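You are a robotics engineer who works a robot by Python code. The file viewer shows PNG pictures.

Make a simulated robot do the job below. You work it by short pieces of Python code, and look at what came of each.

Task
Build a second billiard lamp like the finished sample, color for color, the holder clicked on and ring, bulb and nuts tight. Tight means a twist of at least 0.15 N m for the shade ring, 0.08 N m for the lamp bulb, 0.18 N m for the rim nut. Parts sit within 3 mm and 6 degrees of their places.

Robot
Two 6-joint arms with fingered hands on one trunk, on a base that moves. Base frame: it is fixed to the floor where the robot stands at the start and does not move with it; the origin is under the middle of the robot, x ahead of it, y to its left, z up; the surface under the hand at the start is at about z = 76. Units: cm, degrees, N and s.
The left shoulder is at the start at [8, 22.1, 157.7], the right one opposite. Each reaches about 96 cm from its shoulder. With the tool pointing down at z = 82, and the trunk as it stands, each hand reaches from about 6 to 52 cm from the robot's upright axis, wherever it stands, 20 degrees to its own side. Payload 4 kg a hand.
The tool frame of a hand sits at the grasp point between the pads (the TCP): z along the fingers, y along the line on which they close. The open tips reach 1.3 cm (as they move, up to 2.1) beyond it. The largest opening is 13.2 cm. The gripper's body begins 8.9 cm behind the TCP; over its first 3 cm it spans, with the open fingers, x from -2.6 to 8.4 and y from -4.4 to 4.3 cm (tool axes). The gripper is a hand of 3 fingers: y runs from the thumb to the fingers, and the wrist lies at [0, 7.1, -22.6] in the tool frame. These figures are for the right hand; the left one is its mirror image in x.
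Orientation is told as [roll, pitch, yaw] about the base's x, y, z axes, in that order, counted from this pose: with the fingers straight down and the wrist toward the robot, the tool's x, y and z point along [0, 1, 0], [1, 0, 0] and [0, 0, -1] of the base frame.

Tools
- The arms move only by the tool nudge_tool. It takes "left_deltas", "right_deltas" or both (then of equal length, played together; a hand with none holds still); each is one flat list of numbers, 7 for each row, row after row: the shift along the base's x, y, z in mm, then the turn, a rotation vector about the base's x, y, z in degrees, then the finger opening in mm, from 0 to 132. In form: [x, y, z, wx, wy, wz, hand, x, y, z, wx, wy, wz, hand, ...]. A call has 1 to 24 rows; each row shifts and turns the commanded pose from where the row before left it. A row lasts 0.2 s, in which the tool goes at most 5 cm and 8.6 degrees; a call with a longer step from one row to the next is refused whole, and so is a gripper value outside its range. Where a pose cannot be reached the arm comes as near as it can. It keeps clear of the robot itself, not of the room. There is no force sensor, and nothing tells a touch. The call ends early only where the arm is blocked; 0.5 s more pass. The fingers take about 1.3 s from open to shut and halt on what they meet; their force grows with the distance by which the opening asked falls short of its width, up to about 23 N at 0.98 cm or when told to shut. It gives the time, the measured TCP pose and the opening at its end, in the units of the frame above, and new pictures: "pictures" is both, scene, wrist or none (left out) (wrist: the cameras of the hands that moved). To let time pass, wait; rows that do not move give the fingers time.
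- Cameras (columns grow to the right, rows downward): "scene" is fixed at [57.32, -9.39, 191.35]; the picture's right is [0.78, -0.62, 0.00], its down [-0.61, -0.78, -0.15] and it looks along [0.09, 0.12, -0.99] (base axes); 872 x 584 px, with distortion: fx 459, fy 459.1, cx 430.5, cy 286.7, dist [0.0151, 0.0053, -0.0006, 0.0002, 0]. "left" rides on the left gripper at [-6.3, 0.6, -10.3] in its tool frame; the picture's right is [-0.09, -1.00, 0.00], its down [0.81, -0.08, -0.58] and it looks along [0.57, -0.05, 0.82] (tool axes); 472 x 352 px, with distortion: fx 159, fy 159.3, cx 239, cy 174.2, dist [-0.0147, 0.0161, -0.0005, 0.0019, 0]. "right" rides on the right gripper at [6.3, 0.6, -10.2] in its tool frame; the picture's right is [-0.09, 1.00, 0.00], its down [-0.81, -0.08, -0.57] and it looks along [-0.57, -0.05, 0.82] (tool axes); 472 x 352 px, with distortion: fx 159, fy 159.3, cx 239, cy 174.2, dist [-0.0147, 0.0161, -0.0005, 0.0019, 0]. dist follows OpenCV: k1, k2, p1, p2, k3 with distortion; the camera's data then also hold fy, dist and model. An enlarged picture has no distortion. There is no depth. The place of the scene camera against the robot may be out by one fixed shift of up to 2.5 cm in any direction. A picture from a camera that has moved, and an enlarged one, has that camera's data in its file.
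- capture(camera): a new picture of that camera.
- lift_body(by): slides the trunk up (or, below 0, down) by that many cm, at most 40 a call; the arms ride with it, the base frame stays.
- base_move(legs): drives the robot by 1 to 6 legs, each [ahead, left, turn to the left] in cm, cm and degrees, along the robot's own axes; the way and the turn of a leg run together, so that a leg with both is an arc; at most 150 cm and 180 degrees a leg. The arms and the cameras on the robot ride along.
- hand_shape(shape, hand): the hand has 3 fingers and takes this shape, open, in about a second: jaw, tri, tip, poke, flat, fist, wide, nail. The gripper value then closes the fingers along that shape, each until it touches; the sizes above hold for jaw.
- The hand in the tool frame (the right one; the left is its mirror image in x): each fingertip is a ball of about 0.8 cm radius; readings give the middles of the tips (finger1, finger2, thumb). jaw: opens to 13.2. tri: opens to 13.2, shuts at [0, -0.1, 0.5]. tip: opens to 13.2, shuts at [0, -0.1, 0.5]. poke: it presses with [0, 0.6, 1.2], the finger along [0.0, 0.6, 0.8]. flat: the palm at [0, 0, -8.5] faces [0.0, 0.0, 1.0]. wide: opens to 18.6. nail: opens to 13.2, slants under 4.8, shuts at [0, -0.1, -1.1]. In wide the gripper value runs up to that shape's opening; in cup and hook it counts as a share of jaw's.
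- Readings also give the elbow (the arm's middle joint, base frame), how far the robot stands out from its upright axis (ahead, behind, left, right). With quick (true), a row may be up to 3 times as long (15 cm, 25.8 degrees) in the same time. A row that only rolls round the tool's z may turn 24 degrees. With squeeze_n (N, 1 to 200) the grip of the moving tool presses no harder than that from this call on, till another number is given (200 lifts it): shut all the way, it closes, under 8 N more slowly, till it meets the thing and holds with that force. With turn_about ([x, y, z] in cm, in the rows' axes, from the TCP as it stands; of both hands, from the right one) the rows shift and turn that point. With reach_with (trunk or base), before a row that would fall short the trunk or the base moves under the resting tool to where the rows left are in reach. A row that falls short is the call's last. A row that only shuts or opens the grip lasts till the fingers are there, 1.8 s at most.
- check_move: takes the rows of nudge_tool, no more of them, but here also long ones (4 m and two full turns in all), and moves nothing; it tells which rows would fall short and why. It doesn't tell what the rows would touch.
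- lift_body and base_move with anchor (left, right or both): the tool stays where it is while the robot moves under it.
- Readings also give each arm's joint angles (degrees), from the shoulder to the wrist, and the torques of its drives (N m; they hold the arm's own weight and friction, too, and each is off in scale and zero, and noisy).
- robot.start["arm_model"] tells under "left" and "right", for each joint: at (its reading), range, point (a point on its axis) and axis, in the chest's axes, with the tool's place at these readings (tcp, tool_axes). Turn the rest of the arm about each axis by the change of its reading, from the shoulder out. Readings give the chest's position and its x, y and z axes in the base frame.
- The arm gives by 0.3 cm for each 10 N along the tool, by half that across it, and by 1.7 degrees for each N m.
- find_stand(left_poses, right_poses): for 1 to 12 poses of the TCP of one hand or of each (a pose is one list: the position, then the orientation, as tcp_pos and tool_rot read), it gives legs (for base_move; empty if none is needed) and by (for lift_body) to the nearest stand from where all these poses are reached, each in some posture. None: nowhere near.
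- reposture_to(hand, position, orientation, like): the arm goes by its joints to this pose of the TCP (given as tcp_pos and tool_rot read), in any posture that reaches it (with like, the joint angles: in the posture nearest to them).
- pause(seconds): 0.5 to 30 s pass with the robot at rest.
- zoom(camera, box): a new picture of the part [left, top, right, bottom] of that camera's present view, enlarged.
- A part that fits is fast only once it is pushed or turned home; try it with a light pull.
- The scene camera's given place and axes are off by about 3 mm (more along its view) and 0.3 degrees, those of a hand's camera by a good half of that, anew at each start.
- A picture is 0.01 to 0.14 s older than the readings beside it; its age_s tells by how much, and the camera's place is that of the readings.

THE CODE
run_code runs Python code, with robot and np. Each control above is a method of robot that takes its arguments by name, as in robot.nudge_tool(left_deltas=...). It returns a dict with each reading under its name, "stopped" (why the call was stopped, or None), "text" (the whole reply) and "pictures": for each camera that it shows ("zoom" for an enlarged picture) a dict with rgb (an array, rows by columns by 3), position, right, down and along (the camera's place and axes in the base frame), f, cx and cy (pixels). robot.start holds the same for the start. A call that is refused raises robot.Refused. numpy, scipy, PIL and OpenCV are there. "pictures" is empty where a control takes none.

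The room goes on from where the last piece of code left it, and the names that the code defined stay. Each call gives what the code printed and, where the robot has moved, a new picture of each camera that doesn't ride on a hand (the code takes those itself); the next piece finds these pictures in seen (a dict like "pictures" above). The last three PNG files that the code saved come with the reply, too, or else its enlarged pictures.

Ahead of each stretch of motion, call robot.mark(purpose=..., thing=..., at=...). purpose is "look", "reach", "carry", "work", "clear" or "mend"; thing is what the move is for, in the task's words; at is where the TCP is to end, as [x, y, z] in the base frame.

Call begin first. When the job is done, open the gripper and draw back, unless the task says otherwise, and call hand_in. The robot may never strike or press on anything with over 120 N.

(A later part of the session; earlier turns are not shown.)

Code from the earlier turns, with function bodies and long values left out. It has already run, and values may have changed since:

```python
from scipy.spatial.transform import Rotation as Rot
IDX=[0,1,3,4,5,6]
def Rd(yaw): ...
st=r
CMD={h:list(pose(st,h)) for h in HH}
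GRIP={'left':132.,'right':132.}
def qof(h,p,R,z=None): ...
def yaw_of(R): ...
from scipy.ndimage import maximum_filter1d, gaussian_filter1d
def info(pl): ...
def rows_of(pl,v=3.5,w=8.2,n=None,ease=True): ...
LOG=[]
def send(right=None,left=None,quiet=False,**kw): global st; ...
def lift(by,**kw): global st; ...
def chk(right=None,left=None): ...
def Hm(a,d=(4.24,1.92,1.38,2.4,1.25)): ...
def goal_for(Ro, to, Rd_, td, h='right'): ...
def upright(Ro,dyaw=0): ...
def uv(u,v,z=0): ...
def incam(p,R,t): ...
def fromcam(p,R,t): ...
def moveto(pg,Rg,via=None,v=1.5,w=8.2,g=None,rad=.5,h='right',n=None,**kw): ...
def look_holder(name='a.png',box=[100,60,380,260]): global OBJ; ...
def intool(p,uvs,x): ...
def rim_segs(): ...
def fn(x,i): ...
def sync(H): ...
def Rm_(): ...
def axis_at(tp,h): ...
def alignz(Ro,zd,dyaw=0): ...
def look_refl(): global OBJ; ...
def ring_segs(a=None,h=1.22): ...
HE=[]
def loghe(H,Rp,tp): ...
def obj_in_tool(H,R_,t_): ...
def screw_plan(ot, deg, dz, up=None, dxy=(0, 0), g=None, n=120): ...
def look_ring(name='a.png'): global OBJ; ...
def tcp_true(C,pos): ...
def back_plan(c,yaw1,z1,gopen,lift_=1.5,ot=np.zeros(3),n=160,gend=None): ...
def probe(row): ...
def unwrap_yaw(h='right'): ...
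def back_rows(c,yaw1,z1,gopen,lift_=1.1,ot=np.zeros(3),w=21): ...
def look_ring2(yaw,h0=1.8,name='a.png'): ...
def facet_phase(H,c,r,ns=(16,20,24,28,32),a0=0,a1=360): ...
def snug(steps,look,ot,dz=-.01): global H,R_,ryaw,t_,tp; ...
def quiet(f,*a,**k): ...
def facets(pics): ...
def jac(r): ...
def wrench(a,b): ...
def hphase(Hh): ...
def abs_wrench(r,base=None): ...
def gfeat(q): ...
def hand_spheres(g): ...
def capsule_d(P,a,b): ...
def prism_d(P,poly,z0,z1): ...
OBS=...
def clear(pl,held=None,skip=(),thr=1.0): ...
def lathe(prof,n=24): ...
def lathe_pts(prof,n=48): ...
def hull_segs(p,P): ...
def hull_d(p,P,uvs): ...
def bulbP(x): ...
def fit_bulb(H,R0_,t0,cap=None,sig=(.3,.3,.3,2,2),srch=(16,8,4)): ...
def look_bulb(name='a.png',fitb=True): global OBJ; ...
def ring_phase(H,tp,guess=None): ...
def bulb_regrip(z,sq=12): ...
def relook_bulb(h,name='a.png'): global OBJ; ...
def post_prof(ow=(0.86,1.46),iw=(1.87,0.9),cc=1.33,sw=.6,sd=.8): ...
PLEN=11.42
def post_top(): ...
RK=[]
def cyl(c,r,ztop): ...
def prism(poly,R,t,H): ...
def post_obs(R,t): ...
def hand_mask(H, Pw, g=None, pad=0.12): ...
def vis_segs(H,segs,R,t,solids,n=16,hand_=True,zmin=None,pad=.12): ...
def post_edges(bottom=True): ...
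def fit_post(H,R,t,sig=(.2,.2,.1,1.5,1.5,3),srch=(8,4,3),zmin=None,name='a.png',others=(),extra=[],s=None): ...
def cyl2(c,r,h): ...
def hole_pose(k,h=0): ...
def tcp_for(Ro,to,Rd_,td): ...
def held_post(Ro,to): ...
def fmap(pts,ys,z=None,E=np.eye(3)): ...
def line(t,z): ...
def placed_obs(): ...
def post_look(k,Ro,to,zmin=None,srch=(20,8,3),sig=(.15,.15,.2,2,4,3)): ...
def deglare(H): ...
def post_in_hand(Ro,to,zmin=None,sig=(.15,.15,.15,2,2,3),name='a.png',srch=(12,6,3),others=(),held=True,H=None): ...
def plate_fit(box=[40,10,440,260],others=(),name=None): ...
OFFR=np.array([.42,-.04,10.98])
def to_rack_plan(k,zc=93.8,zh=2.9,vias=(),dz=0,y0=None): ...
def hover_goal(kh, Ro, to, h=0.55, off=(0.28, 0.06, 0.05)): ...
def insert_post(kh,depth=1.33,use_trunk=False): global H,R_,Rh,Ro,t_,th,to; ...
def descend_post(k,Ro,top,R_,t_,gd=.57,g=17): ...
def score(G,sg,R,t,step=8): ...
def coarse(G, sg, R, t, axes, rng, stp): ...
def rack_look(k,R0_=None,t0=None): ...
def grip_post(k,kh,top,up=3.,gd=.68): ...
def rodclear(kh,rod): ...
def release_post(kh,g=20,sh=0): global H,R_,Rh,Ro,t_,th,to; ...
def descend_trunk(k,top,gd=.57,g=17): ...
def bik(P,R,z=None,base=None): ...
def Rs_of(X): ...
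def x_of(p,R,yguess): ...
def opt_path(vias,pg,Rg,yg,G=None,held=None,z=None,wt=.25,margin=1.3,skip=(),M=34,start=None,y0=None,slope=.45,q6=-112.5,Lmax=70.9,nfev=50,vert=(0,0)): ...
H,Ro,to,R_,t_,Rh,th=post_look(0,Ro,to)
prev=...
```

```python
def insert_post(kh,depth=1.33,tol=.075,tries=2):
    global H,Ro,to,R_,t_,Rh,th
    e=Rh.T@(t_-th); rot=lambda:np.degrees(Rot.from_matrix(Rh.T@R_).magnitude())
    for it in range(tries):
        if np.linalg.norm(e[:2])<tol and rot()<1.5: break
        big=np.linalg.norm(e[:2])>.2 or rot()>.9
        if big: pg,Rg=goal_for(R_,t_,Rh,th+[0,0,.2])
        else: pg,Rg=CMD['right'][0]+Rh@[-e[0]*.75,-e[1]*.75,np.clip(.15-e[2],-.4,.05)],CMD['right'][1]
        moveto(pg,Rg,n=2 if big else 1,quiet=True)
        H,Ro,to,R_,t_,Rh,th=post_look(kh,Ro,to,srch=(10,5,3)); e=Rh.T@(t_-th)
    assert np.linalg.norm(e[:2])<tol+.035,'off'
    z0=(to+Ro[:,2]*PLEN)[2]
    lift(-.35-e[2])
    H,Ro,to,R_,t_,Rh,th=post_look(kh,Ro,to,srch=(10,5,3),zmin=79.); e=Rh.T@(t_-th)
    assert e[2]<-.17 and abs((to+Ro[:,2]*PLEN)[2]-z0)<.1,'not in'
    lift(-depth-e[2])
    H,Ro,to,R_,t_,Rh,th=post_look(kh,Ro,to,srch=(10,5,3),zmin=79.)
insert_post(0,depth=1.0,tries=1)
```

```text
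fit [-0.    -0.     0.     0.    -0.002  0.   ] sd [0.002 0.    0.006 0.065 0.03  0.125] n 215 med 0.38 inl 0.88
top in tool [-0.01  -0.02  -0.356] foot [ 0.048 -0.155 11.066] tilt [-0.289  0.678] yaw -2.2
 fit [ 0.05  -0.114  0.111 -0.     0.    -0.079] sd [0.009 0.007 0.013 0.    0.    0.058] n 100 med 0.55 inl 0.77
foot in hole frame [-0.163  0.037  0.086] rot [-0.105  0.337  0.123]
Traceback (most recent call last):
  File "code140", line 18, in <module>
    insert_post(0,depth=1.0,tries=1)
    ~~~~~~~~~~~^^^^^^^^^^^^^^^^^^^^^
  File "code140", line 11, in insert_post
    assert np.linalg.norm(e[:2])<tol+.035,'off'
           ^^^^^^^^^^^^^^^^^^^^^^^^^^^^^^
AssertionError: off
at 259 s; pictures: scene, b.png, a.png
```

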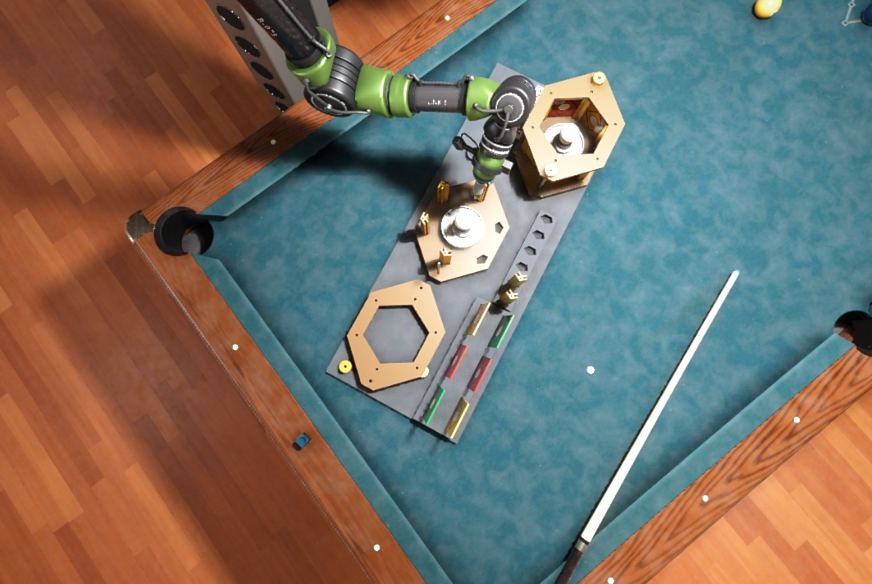

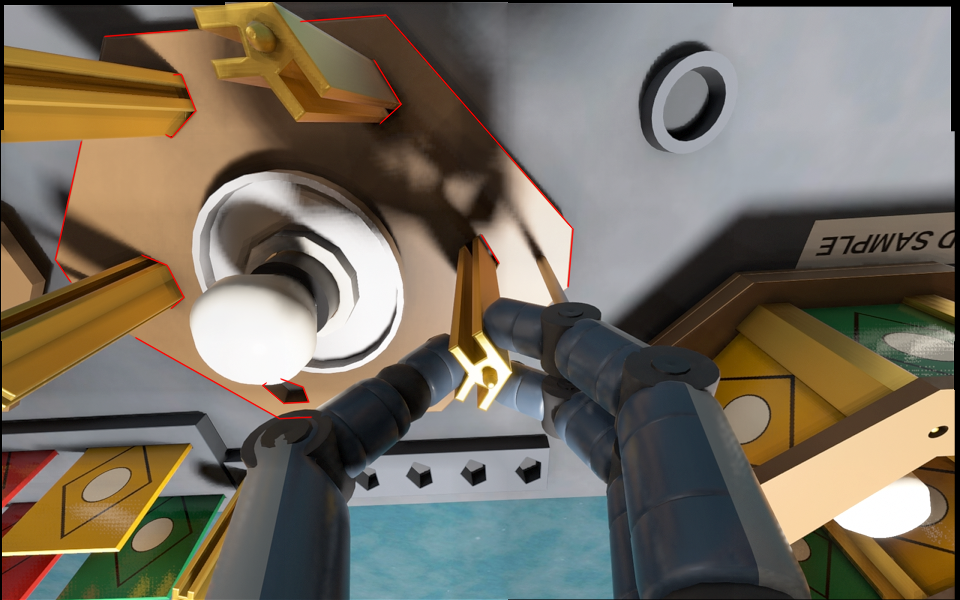

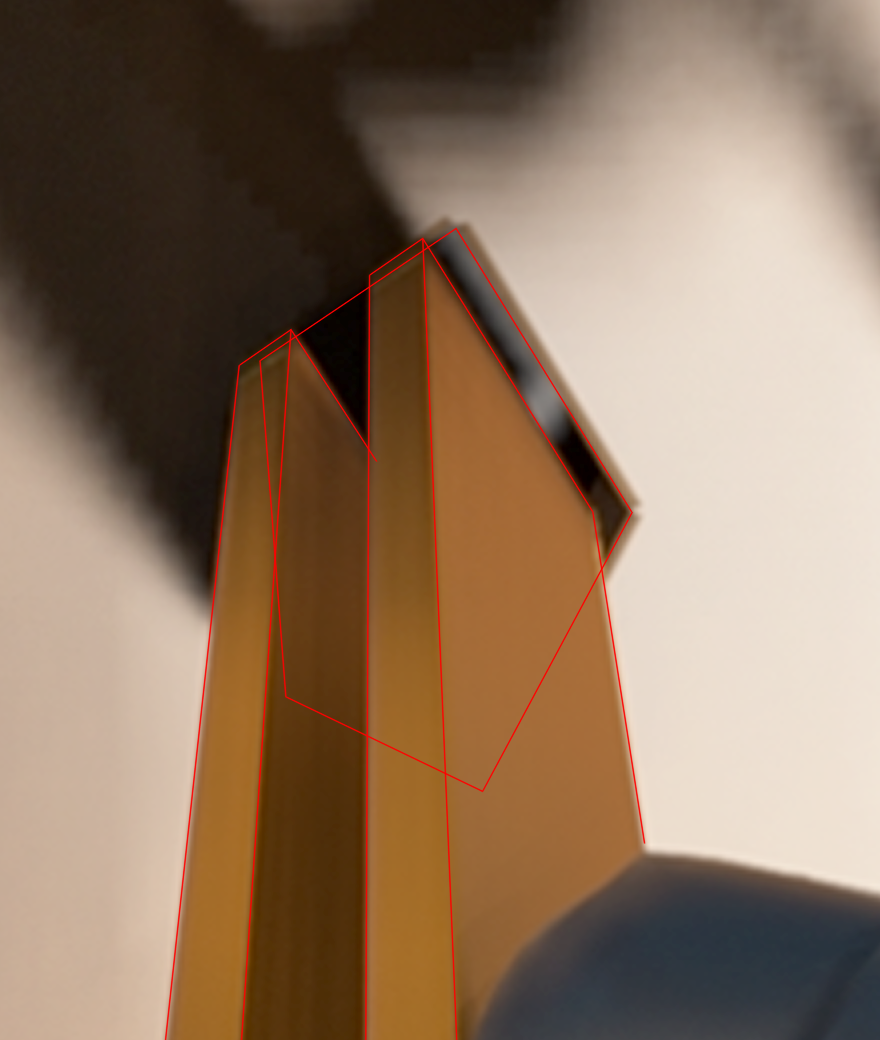

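```python
e=Rh.T@(t_-th); moveto(CMD['right'][0]+Rh@[-e[0]*.9,-e[1]*.5,0],CMD['right'][1],n=1,quiet=True)
H,Ro,to,R_,t_,Rh,th=post_look(0,Ro,to,srch=(10,5,3))
insert_post(0,depth=1.0,tries=0)
```

```text
fit [-0.001 -0.     0.001  0.    -0.004 -0.   ] sd [0.002 0.    0.006 0.05  0.028 0.129] n 211 med 0.31 inl 0.89
top in tool [-0.01  -0.027 -0.357] foot [ 0.064 -0.152 11.067] tilt [-0.369  0.63 ] yaw -2.4
 fit [ 0.076  0.063  0.01  -0.     0.    -0.203] sd [0.011 0.009 0.014 0.    0.    0.078] n 95 med 0.52 inl 0.84
foot in hole frame [0.146 0.033 0.133] rot [ 0.003  0.294 -0.026]
Traceback (most recent call last):
  File "code141", line 3, in <module>
    insert_post(0,depth=1.0,tries=0)
    ~~~~~~~~~~~^^^^^^^^^^^^^^^^^^^^^
  File "code140", line 11, in insert_post
    assert np.linalg.norm(e[:2])<tol+.035,'off'
           ^^^^^^^^^^^^^^^^^^^^^^^^^^^^^^
AssertionError: off
at 260 s; pictures: scene, b.png, a.png
```

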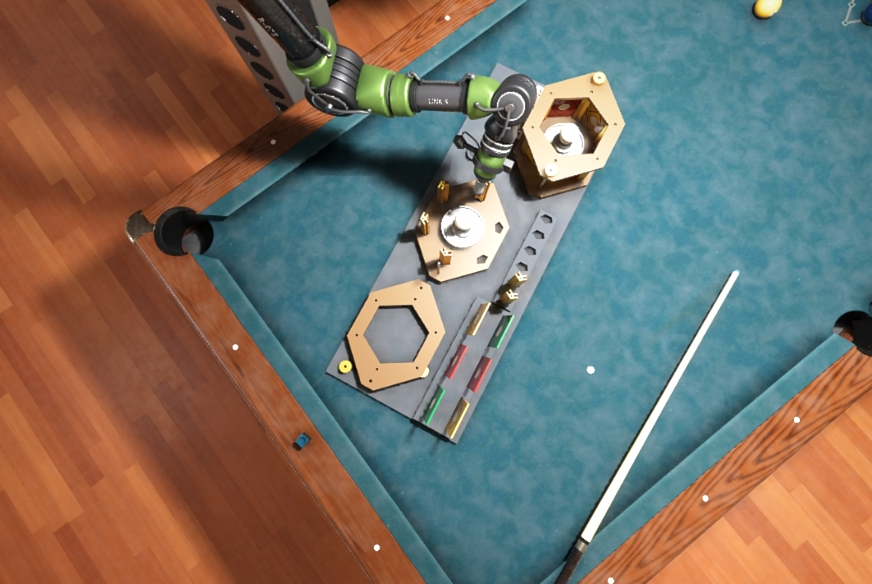

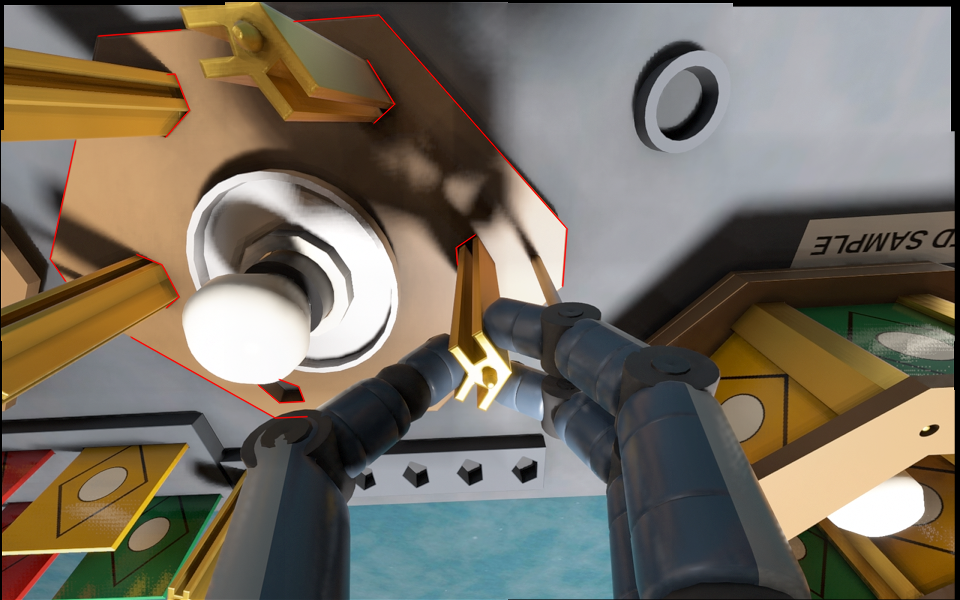

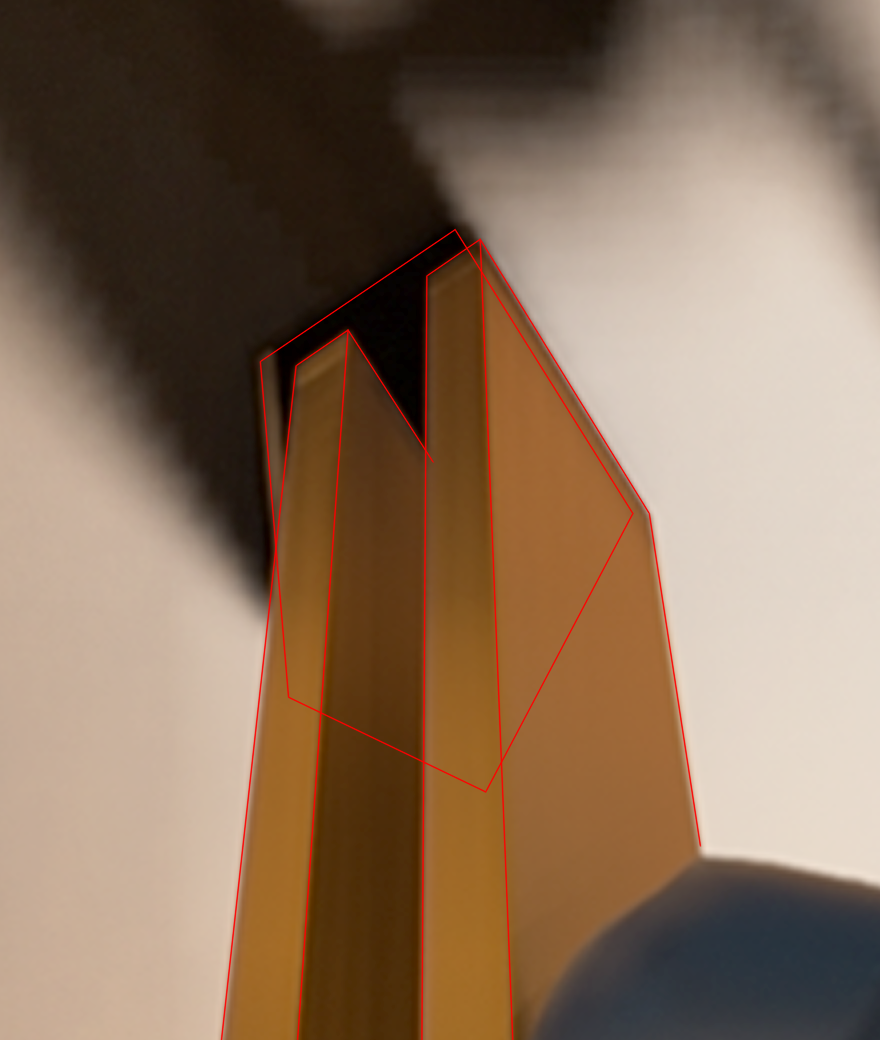

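```python
def settle():
    global st
    st=robot.pause(seconds=.5)
settle(); H,Ro,to,R_,t_,Rh,th=post_look(0,Ro,to,srch=(10,5,3))
def fine(pg,Rg=None,n=1,g=None,**kw):
    Rg=CMD['right'][1] if Rg is None else Rg; g=GRIP['right'] if g is None else g
    d=np.r_[(pg-CMD['right'][0])*10,Rot.from_matrix(Rg@CMD['right'][1].T).as_rotvec(degrees=True)]/n
    send([[*d,g]]*n,quiet=True,**kw); settle()
def insert_post(kh,depth=1.33,tol=.07,tries=2):
    global H,Ro,to,R_,t_,Rh,th
    e=Rh.T@(t_-th); rot=lambda:np.degrees(Rot.from_matrix(Rh.T@R_).magnitude())
    for it in range(tries):
        if np.linalg.norm(e[:2])<tol and rot()<1.5: break
        if rot()>.9: pg,Rg=goal_for(R_,t_,Rh,th+[0,0,.2])
        else: pg,Rg=CMD['right'][0]+Rh@[-e[0],-e[1],np.clip(.2-e[2],-.5,0)],CMD['right'][1]
        fine(pg,Rg,n=1+(np.linalg.norm(pg-CMD['right'][0])>.4))
        H,Ro,to,R_,t_,Rh,th=post_look(kh,Ro,to,srch=(10,5,3)); e=Rh.T@(t_-th)
    assert np.linalg.norm(e[:2])<tol+.03,'off'
    z0=(to+Ro[:,2]*PLEN)[2]
    lift(-.35-e[2])
    H,Ro,to,R_,t_,Rh,th=post_look(kh,Ro,to,srch=(10,5,3),zmin=79.); e=Rh.T@(t_-th)
    assert e[2]<-.17 and abs((to+Ro[:,2]*PLEN)[2]-z0)<.1,'not in'
    lift(-depth-e[2])
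    H,Ro,to,R_,t_,Rh,th=post_look(kh,Ro,to,srch=(10,5,3),zmin=79.)
insert_post(0,depth=1.0,tries=1)
```

```text
fit [-0.    -0.     0.    -0.006 -0.008  0.019] sd [0.002 0.    0.006 0.051 0.028 0.127] n 212 med 0.30 inl 0.89
top in tool [-0.01  -0.026 -0.356] foot [ 0.061 -0.15  11.069] tilt [-0.358  0.626] yaw -2.3
 fit [ 0.068  0.071  0.006 -0.     0.    -0.148] sd [0.01  0.007 0.014 0.    0.    0.061] n 96 med 0.48 inl 0.79
foot in hole frame [0.163 0.015 0.134] rot [-0.005  0.271 -0.061]
 fit [-0.    -0.    -0.    -0.001  0.    -0.001] sd [0.002 0.    0.006 0.065 0.031 0.13 ] n 214 med 0.38 inl 0.83
top in tool [-0.01  -0.022 -0.357] foot [ 0.079 -0.148 11.067] tilt [-0.445  0.629] yaw -2.2
 fit [ 0.072 -0.062  0.087 -0.     0.    -0.331] sd [0.01  0.006 0.013 0.    0.    0.054] n 97 med 0.51 inl 0.82
foot in hole frame [-0.017  0.089  0.156] rot [-0.012  0.309  0.268]
t 262.0 right [90.7  13.05 89.6 ] [-0.3, -0.4, 25.7] w 0.56 | dev [-0.249  0.005  0.009] [ 0.022  0.177 -0.241] | trunk 143.06 q [ -15.6   12.2   92.8  -41.2 -110.4  -88.3] tq [-2.   11.87  7.1   0.07 -0.5  -0.12]
 fit [ 0.    -0.     0.     0.028  0.005 -0.015] sd [0.002 0.    0.006 0.179 0.031 0.135] n 195 med 0.27 inl 0.88
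top in tool [-0.01  -0.025 -0.354] foot [ 0.024 -0.16  11.071] tilt [-0.169  0.679] yaw -2.3
 fit [-0.049 -0.051  0.067 -0.     0.    -0.156] sd [0.01  0.008 0.014 0.    0.    0.072] n 96 med 0.51 inl 0.79
foot in hole frame [-0.03  -0.005 -0.326] rot [-0.218  0.302 -0.012]
t 262.7 right [90.71 13.06 89.04] [-0.2, -0.4, 25.7] w 0.56 | dev [-0.239  0.015  0.123] [ 0.112  0.22  -0.24 ] | trunk 142.6 q [ -15.6   12.2   92.5  -41.2 -110.3  -88.1] tq [-1.22 11.03  6.77  0.02 -0.44 -0.12]
 fit [ 0.    -0.    -0.    -0.001  0.     0.001] sd [0.002 0.    0.006 0.189 0.032 0.131] n 197 med 0.29 inl 0.89
top in tool [-0.01  -0.022 -0.352] foot [ 0.021 -0.16  11.072] tilt [-0.154  0.69 ] yaw -2.2
 fit [ 0.035 -0.106  0.123 -0.     0.    -0.301] sd [0.01  0.006 0.014 0.    0.    0.054] n 101 med 0.64 inl 0.76
foot in hole frame [-0.018  0.049 -0.998] rot [-0.185  0.359  0.246]
at 263 s; pictures: scene, b.png, a.png
```

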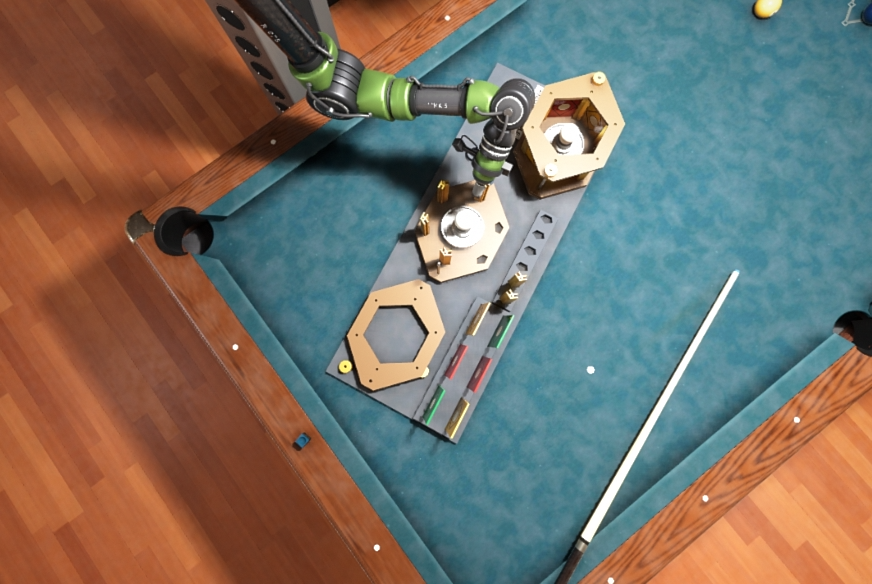

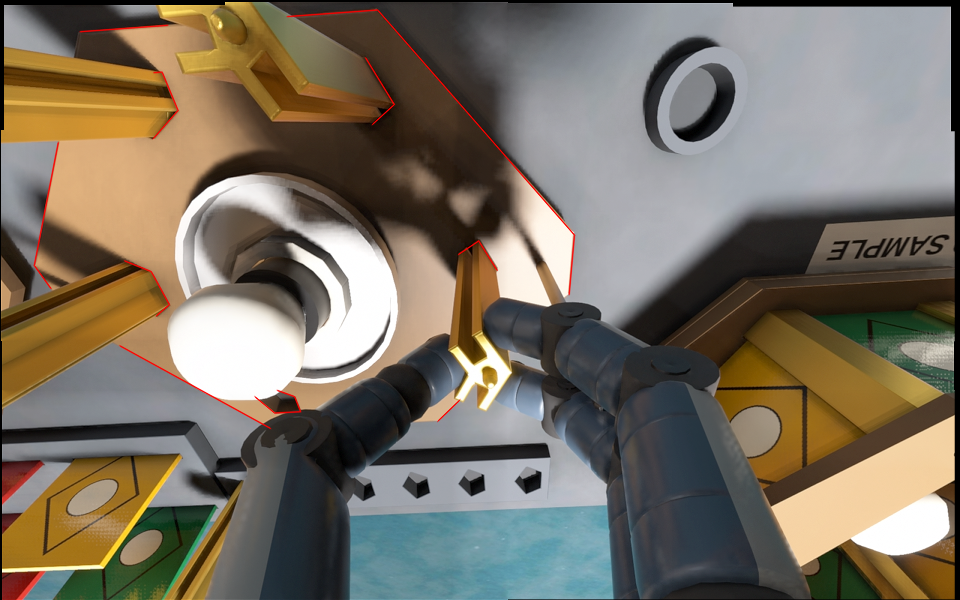

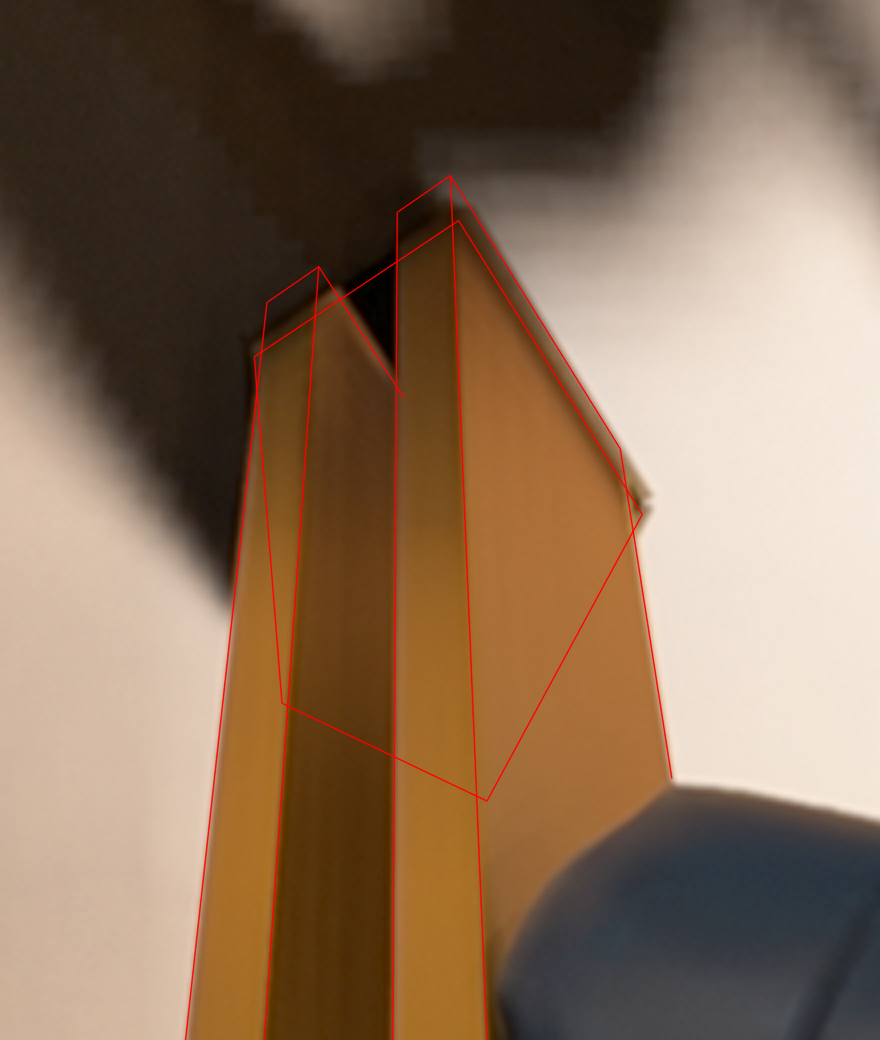

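```python
release_post(0,g=14.5,sh=.03)
p0=CMD['right'][0]; pg=RK[1][1]+OFFR+[-.1,0,2.9]; y0=unwrap_yaw()
pl=opt_path([[p0[0],p0[1],92.5,y0],[90,0,92.5,0],[87,-5,92,-70]],pg,Rd(-156.45),-156.45,G=([0,.08,.2,1],[14.5,14.5,20,20]),wt=.3,vert=(1.6,0),slope=.6)
print(pl['X'][::12].round(1)); r=rows_of(pl,v=lambda P:np.where(np.linalg.norm(P-p0,axis=1)<2.5,1.3,3.8)); print(len(r)); chk(r)
```

```text
fit [ 0.    -0.    -0.    -0.011  0.006 -0.008] sd [0.002 0.    0.007 0.176 0.036 0.133] n 221 med 0.37 inl 0.87
top in tool [-0.007 -0.068 -0.001] foot [ 0.162 -0.185 11.423] tilt [-0.849  0.586] yaw -1.9
 fit [ 0.022 -0.028  0.01   0.     0.    -0.274] sd [0.01  0.006 0.014 0.    0.    0.057] n 96 med 0.62 inl 0.81
foot in hole frame [-0.055  0.132 -1.41 ] rot [0.346 0.212 0.617]
right out of reach 0 tilt 5 qmin [ -16.   12.   33.  -41. -113.  -89.] qmax [ 15.  48.  93.  39. -96.  76.] jump 0.8
clear {'rodA': (-0.03, 0.01, 4), 'rack1': (1.23, 0.99, 13), 'post0': (-0.08, 0.0, 26)}
[[  90.9   13.    88.9   25.9   -0.1   -0.7]
 [  90.8   10.2   91.6   22.6   -0.4   -1.5]
 [  90.6    7.7   91.    16.8   -0.7   -1.6]
 [  90.2    5.8   89.6    9.9   -0.9   -1.5]
 [  89.9    4.    88.1    2.4   -0.9   -1.4]
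 [  89.6    2.4   86.8   -5.9   -0.9   -1.3]
 [  89.3    1.1   85.8  -14.9   -0.8   -1.1]
 [  89.     0.2   85.1  -24.7   -0.9   -1. ]
 [  88.7   -0.5   84.9  -34.9   -1.4   -1.1]
 [  88.4   -1.    84.7  -45.3   -2.4   -1.4]
 [  88.2   -1.6   84.7  -55.9   -3.8   -1.9]
 [  88.    -2.1   84.9  -66.8   -4.8   -2.1]
 [  87.8   -2.6   85.4  -77.7   -5.1   -1.9]
 [  87.7   -3.1   86.3  -88.4   -4.6   -1.5]
 [  87.5   -3.7   87.4  -98.7   -3.3   -0.9]
 [  87.1   -4.3   88.7 -108.6   -1.9   -0.5]
 [  86.6   -5.    89.9 -118.4   -1.    -0.2]
 [  85.9   -6.    90.9 -128.1   -0.6   -0. ]
 [  85.3   -7.2   91.4 -137.8   -0.4    0. ]
 [  84.6   -8.2   91.4 -147.5   -0.3    0.1]]
26
every row is in reach
at 264 s; pictures: scene, b.png, a.png
```

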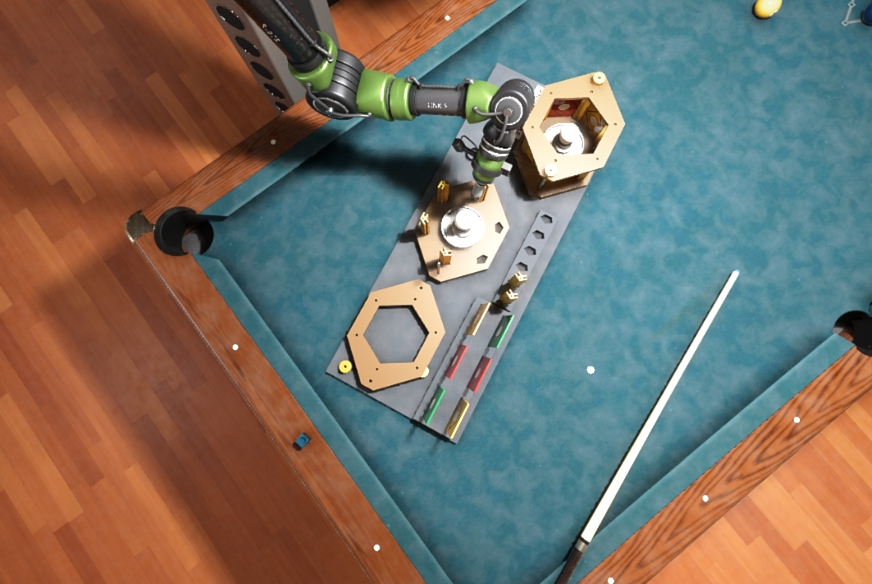

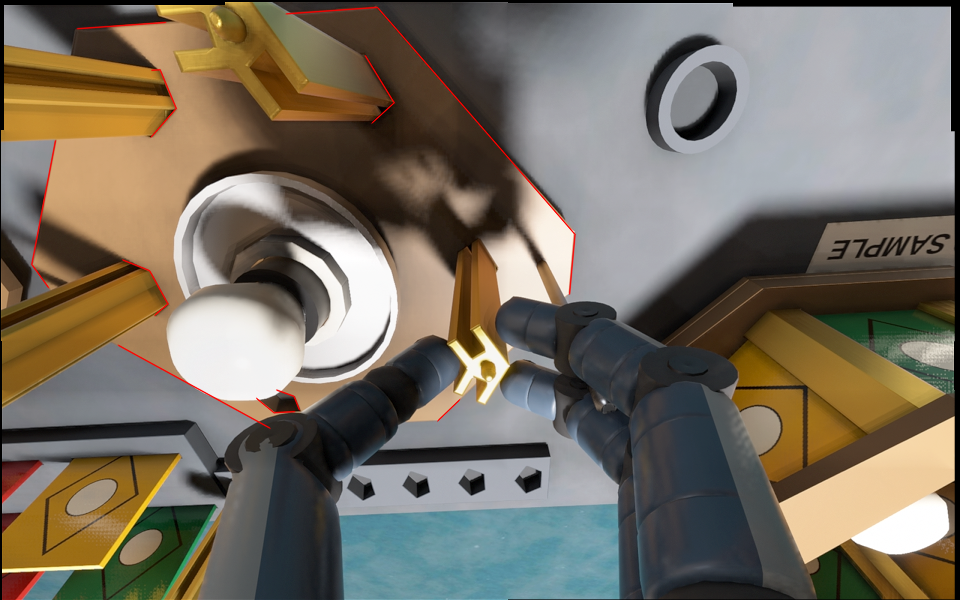

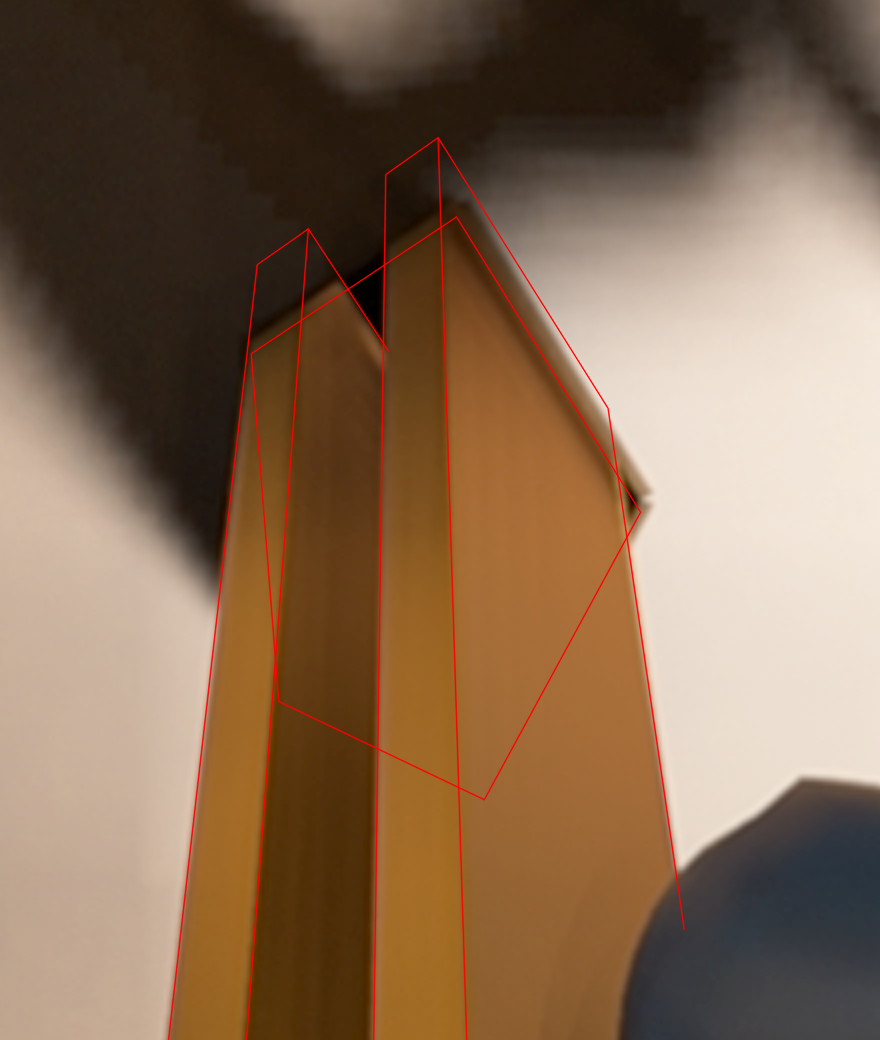

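```python
def path(vias,pg,Rg,yg,pre=0,post=0,zmin=None,G=None,held=None,y0=None,sm=.7,**kw):
    p0,R0_=CMD['right']; y0=unwrap_yaw() if y0 is None else y0; pre=np.array([0,0,pre]) if np.isscalar(pre) else np.array(pre); post=np.array([0,0,post]) if np.isscalar(post) else np.array(post)
    if zmin is not None: OBS['floor']=lambda P:P[:,2]-(zmin-1.65-kw.get('margin',1.3))
    try: pl=quiet(opt_path,vias,pg+post,Rg,yg,G=G,held=held,start=(p0+pre,R0_),y0=y0,**kw)
    finally: OBS.pop('floor',None)
    X=np.c_[pl['X'],pl['G']]; X=np.r_[[np.r_[p0,X[0,3:]]],X,[np.r_[pg,X[-1,3:]]]]; w=np.array([1,1,1,.35,.35,.35,0])
    d=np.r_[0,np.cumsum(np.linalg.norm(np.diff(X,axis=0)*w,axis=1)+1e-9)]; s=np.linspace(0,d[-1],300); X=np.array([np.interp(s,d,X[:,k]) for k in range(7)]).T
    m=60; Xe=np.r_[2*X[0]-X[m:0:-1],X,2*X[-1]-X[-2:-m-2:-1]]; X=gaussian_filter1d(Xe,sm/(s[1]-s[0]),axis=0)[m:-m]
    pl=dict(h='right',P=X[:,:3],R=list(Rs_of(X[:,:6])),G=np.clip(X[:,6],0,132),tilt=np.linalg.norm(X[:,4:6]-np.linspace(X[0,4:6],X[-1,4:6],300),axis=1),z=kw.get('z'),X=X)
    info(pl); clear(dict(pl,G=np.maximum(pl['G'],st['right_width']*10) if held is not None else pl['G']),held,skip=kw.get('skip',()),thr=0); return pl
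def vprof(pl,v=3.8,v0=1.3,d0=2.5,v1=None,d1=2.):
    a,b=pl['P'][0],pl['P'][-1]; v1=v if v1 is None else v1
    return lambda P:np.minimum(np.interp(np.linalg.norm(P-a,axis=1),[d0*.6,d0*1.6],[v0,v]),np.interp(np.linalg.norm(P-b,axis=1),[d1*.6,d1*1.6],[v1,v]))
pl=path([[90,0,92.5,0],[87,-5,92,-70]],pg,Rd(-156.45),-156.45,pre=3.,post=.6,zmin=91.3,G=([0,.1,1],[14.5,20,20]),wt=.25)
print(pl['X'][::15].round(1)); r=rows_of(pl,v=vprof(pl)); print(len(r)); chk(r)
```

```text
right out of reach 0 tilt 10 qmin [ -16.   13.   33.  -42. -114.  -91.] qmax [ 15.  52.  96.  39. -97.  77.] jump 0.9
clear {'rodA': (0.84, 0.0, 1), 'rack1': (1.3, 0.88, 25), 'post0': (1.34, 0.01, 12), 'floor': (1.26, 0.99, 25)}
right out of reach 0 tilt 10 qmin [ -16.   12.   33.  -42. -114.  -91.] qmax [ 15.  52.  96.  39. -96.  76.] jump 0.7
clear {'rodA': (-0.03, 0.0, 5), 'rack1': (1.3, 0.88, 25), 'post0': (-0.08, 0.0, 26)}
[[  90.9   13.    88.9   25.9   -0.1   -0.7   14.5]
 [  90.6   12.3   92.2   25.    -0.3   -0.9   15.1]
 [  90.     9.    92.6   19.9   -0.8   -1.4   18. ]
 [  89.9    5.9   92.1   13.7   -1.1   -1.4   20. ]
 [  89.9    2.9   91.7    6.8   -1.3   -1.4   20. ]
 [  90.     0.    91.4   -0.7   -1.5   -1.4   20. ]
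 [  90.    -2.4   91.4   -9.2   -1.7   -1.4   20. ]
 [  89.9   -4.2   91.4  -19.1   -2.2   -1.5   20. ]
 [  89.6   -5.3   91.4  -29.5   -3.4   -1.9   20. ]
 [  89.3   -6.3   91.5  -40.    -5.5   -2.8   20. ]
 [  89.    -7.1   91.6  -50.5   -7.8   -3.6   20. ]
 [  88.7   -7.7   91.6  -61.3   -9.3   -3.9   20. ]
 [  88.4   -7.9   91.6  -72.3   -9.8   -3.7   20. ]
 [  87.9   -7.8   91.6  -83.2   -9.2   -3.1   20. ]
 [  87.3   -7.6   91.7  -94.    -7.5   -2.4   20. ]
 [  86.6   -7.4   91.8 -104.7   -5.5   -1.7   20. ]
 [  86.    -7.5   91.8 -115.5   -3.8   -1.1   20. ]
 [  85.5   -7.9   91.7 -126.3   -2.3   -0.6   20. ]
 [  84.9   -8.3   91.6 -137.1   -1.2   -0.3   20. ]
 [  84.4   -8.7   91.4 -148.    -0.5   -0.1   20. ]]
26
every row is in reach
at 264 s; pictures: scene
```

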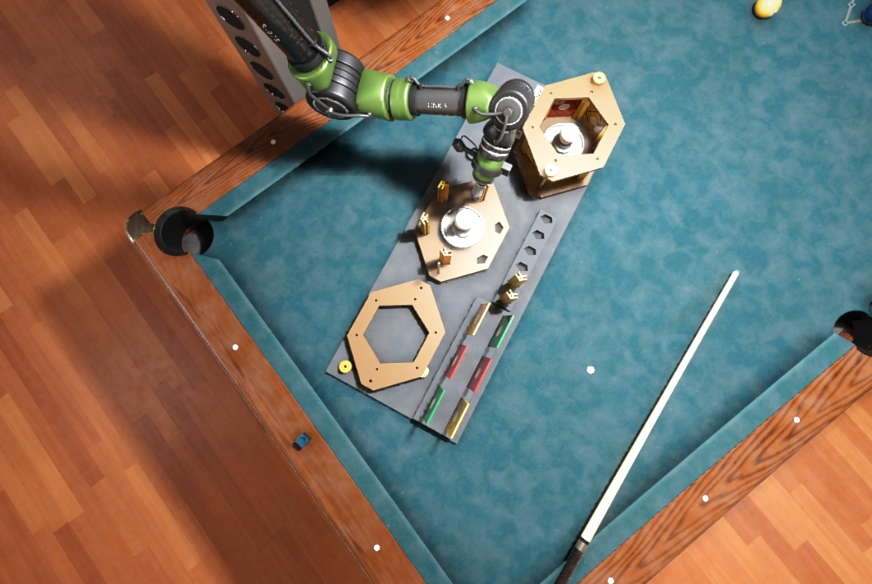

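```python
robot.mark(purpose='reach',thing='post',at=[float(x) for x in pg-[0,0,2.9]])
send(r)
H,Ro,to,R_,t_,top=rack_look(1)
H,Ro,to,R_,t_,top=descend_trunk(1,top,gd=.55)
```

```text
t 270.7 right [83.73 -9.   90.64] [-0.4, 0.0, -156.6] w 2.09 | dev [-0.275  0.061  0.04 ] [ 0.368  0.159 -0.147] | trunk 142.61 q [ 15.6  46.3  39.9  38.8 -96.4  76.7] tq [-1.12 22.37  6.96  0.91 -0.12  0.12]
 fit [ 0.001  0.004  0.008 -0.017  0.004 -0.001] sd [0.002 0.013 0.028 0.193 0.04  0.113] n 200 med 0.22 inl 0.90
top [83.692 -9.14  88.329] in tool [0.173 0.071 2.348] tilt [-0.415 -0.017] yaw 2.5
shift [ 0.004 -0.187 -2.898]
t 272.5 right [83.81 -9.   87.66] [-0.4, 0.0, -156.5] w 1.67 | dev [-0.199  0.248 -0.042] [ 0.368  0.159 -0.047] | trunk 139.9 q [ 15.7  47.   38.5  38.7 -95.8  76.1] tq [-1.22 22.33  7.29  0.84 -0.13  0.05]
 fit [-0.    -0.001 -0.001  0.013 -0.001 -0.02 ] sd [0.002 0.015 0.022 0.181 0.039 0.107] n 221 med 0.42 inl 0.92
top [83.755 -9.004 88.219] in tool [-0.05  -0.042 -0.447] tilt [-1.447 -0.12 ] yaw 2.3
at 272 s; pictures: scene, a.png
```

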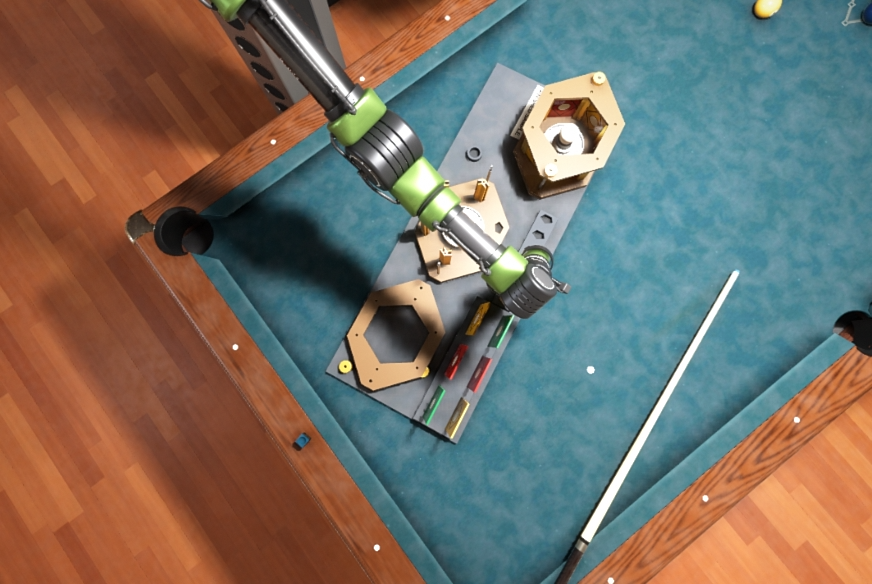

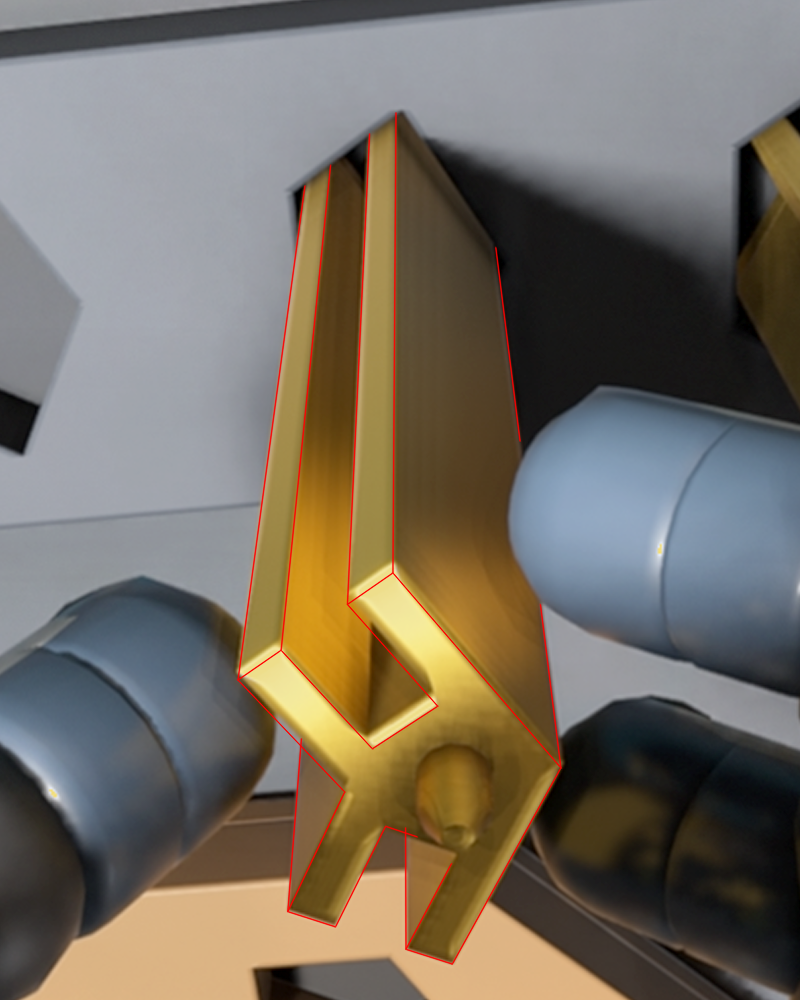

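```python
H,Ro,to,R_,t_=grip_post(1,5,np.array([0,0,-.55]),up=11.6)
pg,Rg=hover_goal(5,Ro,to,h=.5,off=(.2,0,0)); yg=yaw_of(Rg); print(pg,yg)
pl=path([[87,-1,93,-110]],pg,Rg,yg,post=.5,held=held_post(Ro,to),wt=1.)
print(pl['X'][::20].round(1)); r=rows_of(pl,v=vprof(pl,2.5,2.5,v1=1.3)); print(len(r)); chk(r)
```

```text
width 0.69
t 276.0 right [83.7  -9.15 99.2 ] [-0.3, -0.2, -156.5] w 0.64 | dev [-0.309  0.098 -0.102] [ 0.197  0.303 -0.048] | trunk 151.25 q [ 15.7  46.9  38.8  38.7 -95.8  76.1] tq [-1.45 22.46  7.56  1.   -0.28  0.09]
 fit [-0.     0.     0.    -0.    -0.001 -0.   ] sd [0.002 0.    0.006 0.061 0.03  0.117] n 224 med 0.28 inl 0.91
top in tool [-0.013  0.139 -0.589] foot [ 0.208 -0.412 10.814] tilt [-1.113  2.764] yaw -1.3
[89.739  4.079 90.229] -35.098704599630736
right out of reach 0 tilt 0 qmin [  -5.   34.   33.  -18. -115.  -28.] qmax [ 15.  48.  47.  38. -95.  76.] jump 0.5
clear {'plate': (0.89, 0.99, 'held')}
right out of reach 0 tilt 1 qmin [  -5.   35.   33.  -18. -115.  -28.] qmax [ 15.  48.  46.  38. -95.  76.] jump 0.4
clear {'plate': (0.42, 0.99, 'held')}
[[  84.    -9.2   99.3 -156.4    0.    -0.     0. ]
 [  84.4   -8.2   98.7 -148.3   -0.1   -0.1    0. ]
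 [  84.8   -7.2   98.2 -140.1   -0.2   -0.1    0. ]
 [  85.2   -6.2   97.6 -132.    -0.3   -0.2    0. ]
 [  85.5   -5.2   97.  -123.8   -0.5   -0.2    0. ]
 [  85.9   -4.2   96.4 -115.7   -0.6   -0.3    0. ]
 [  86.3   -3.2   95.8 -107.5   -0.7   -0.3    0. ]
 [  86.7   -2.3   95.2  -99.3   -0.9   -0.4    0. ]
 [  87.2   -1.5   94.5  -91.    -1.1   -0.5    0. ]
 [  87.6   -0.8   93.8  -82.7   -1.4   -0.6    0. ]
 [  88.1   -0.2   93.2  -74.3   -1.6   -0.7    0. ]
 [  88.6    0.4   92.8  -65.9   -1.4   -0.7    0. ]
 [  89.     1.1   92.4  -57.3   -1.4   -0.7    0. ]
 [  89.4    1.8   92.   -48.9   -1.4   -0.7    0. ]
 [  89.7    2.8   91.5  -40.7   -1.5   -0.7    0. ]]
17
every row is in reach
at 276 s; pictures: scene, a.png
```

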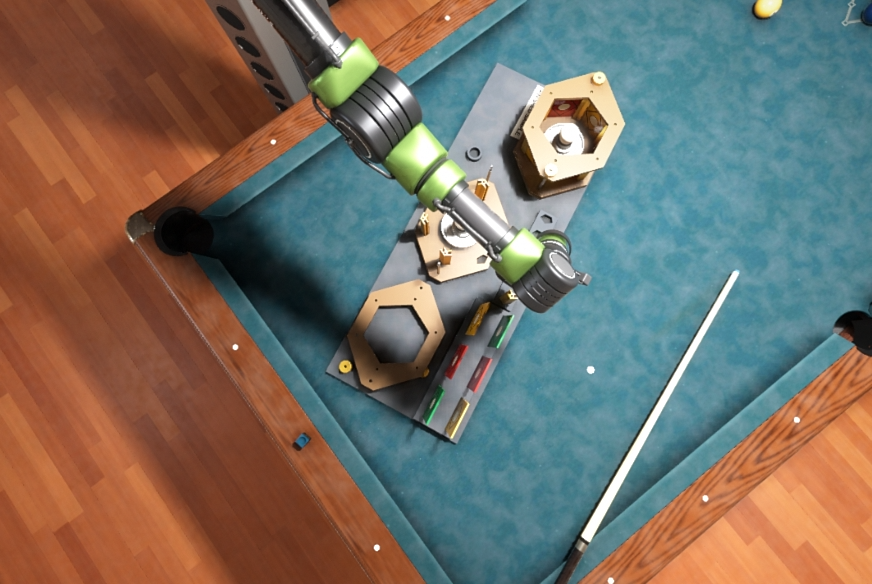

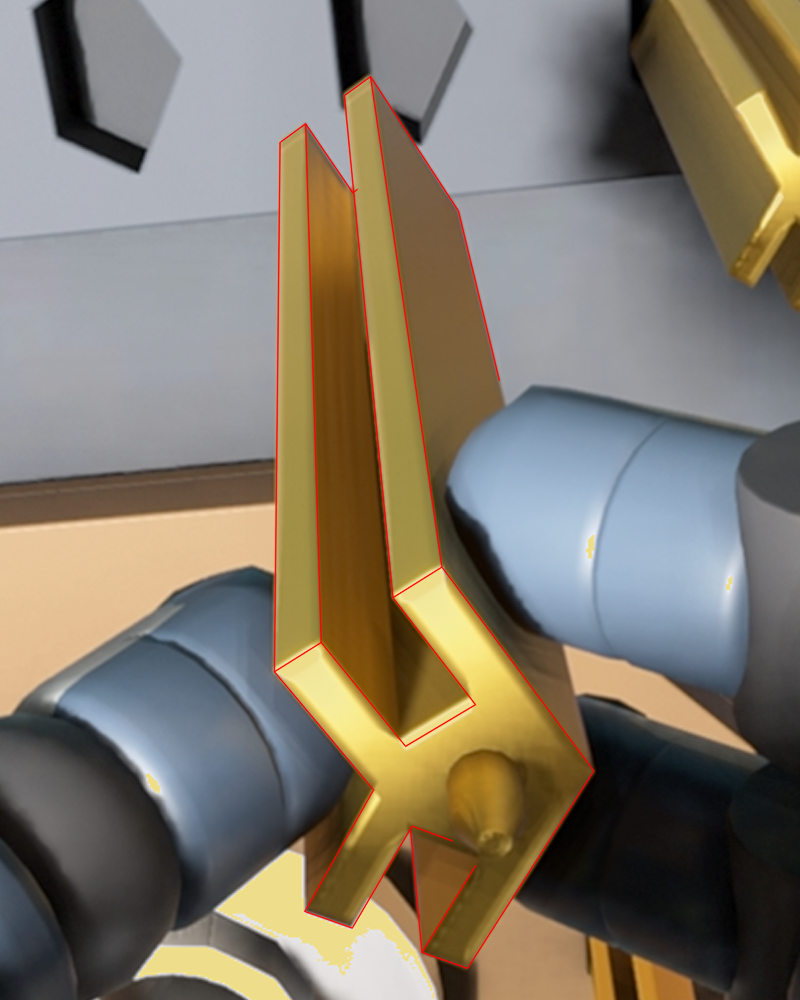

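```python
send(r)
H,Ro,to,R_,t_,Rh,th=post_look(5,Ro,to)
assert np.linalg.norm((Rh.T@(t_-th))[:2])<.6
insert_post(5)
```

```text
t 280.2 right [89.71  4.27 90.15] [-0.9, -1.3, -35.4] w 0.65 | dev [-0.029  0.191 -0.079] [ 0.176  0.245 -0.299] | trunk 151.33 q [  -4.2   34.3   46.5  -18.1 -114.9  -28. ] tq [-1.05 18.73  7.51  0.14 -0.65  0.06]
 fit [ 0.006  0.    -0.016  0.917 -0.231  0.395] sd [0.002 0.    0.005 0.046 0.023 0.113] n 234 med 0.27 inl 0.97
top in tool [-0.008  0.02  -0.624] foot [ 0.415  0.172 10.786] tilt [-2.122 -0.763] yaw -1.2
 fit [ 0.087  0.049  0.019  0.     0.    -0.12 ] sd [0.007 0.009 0.017 0.    0.    0.1  ] n 79 med 0.44 inl 0.89
foot in hole frame [0.234 0.467 0.589] rot [ 1.188 -2.069  0.139]
 fit [ 0.     0.    -0.    -0.    -0.     0.005] sd [0.002 0.    0.005 0.049 0.025 0.117] n 225 med 0.29 inl 0.96
top in tool [-0.01   0.017 -0.624] foot [ 0.43   0.19  10.784] tilt [-2.21  -0.867] yaw -1.2
 fit [ 0.024 -0.055  0.054  0.     0.    -0.074] sd [0.01  0.013 0.014 0.    0.    0.089] n 72 med 0.27 inl 0.88
foot in hole frame [ 0.077 -0.12   0.105] rot [-0.025 -0.398  0.09 ]
 fit [-0.     0.    -0.001  0.006 -0.007  0.018] sd [0.002 0.    0.007 0.064 0.032 0.115] n 219 med 0.39 inl 0.91
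top in tool [-0.008  0.049 -0.567] foot [ 0.443  0.088 10.842] tilt [-2.267 -0.197] yaw -1.1
 fit [-0.052 -0.039  0.167  0.     0.    -0.078] sd [0.009 0.009 0.014 0.    0.    0.093] n 73 med 0.30 inl 0.89
foot in hole frame [-0.131 -0.039  0.04 ] rot [-0.026  0.301  0.166]
Traceback (most recent call last):
  File "code147", line 4, in <module>
    insert_post(5)
    ~~~~~~~~~~~^^^
  File "code142", line 18, in insert_post
    assert np.linalg.norm(e[:2])<tol+.03,'off'
           ^^^^^^^^^^^^^^^^^^^^^^^^^^^^^
AssertionError: off
at 283 s; pictures: scene, b.png, a.png
```

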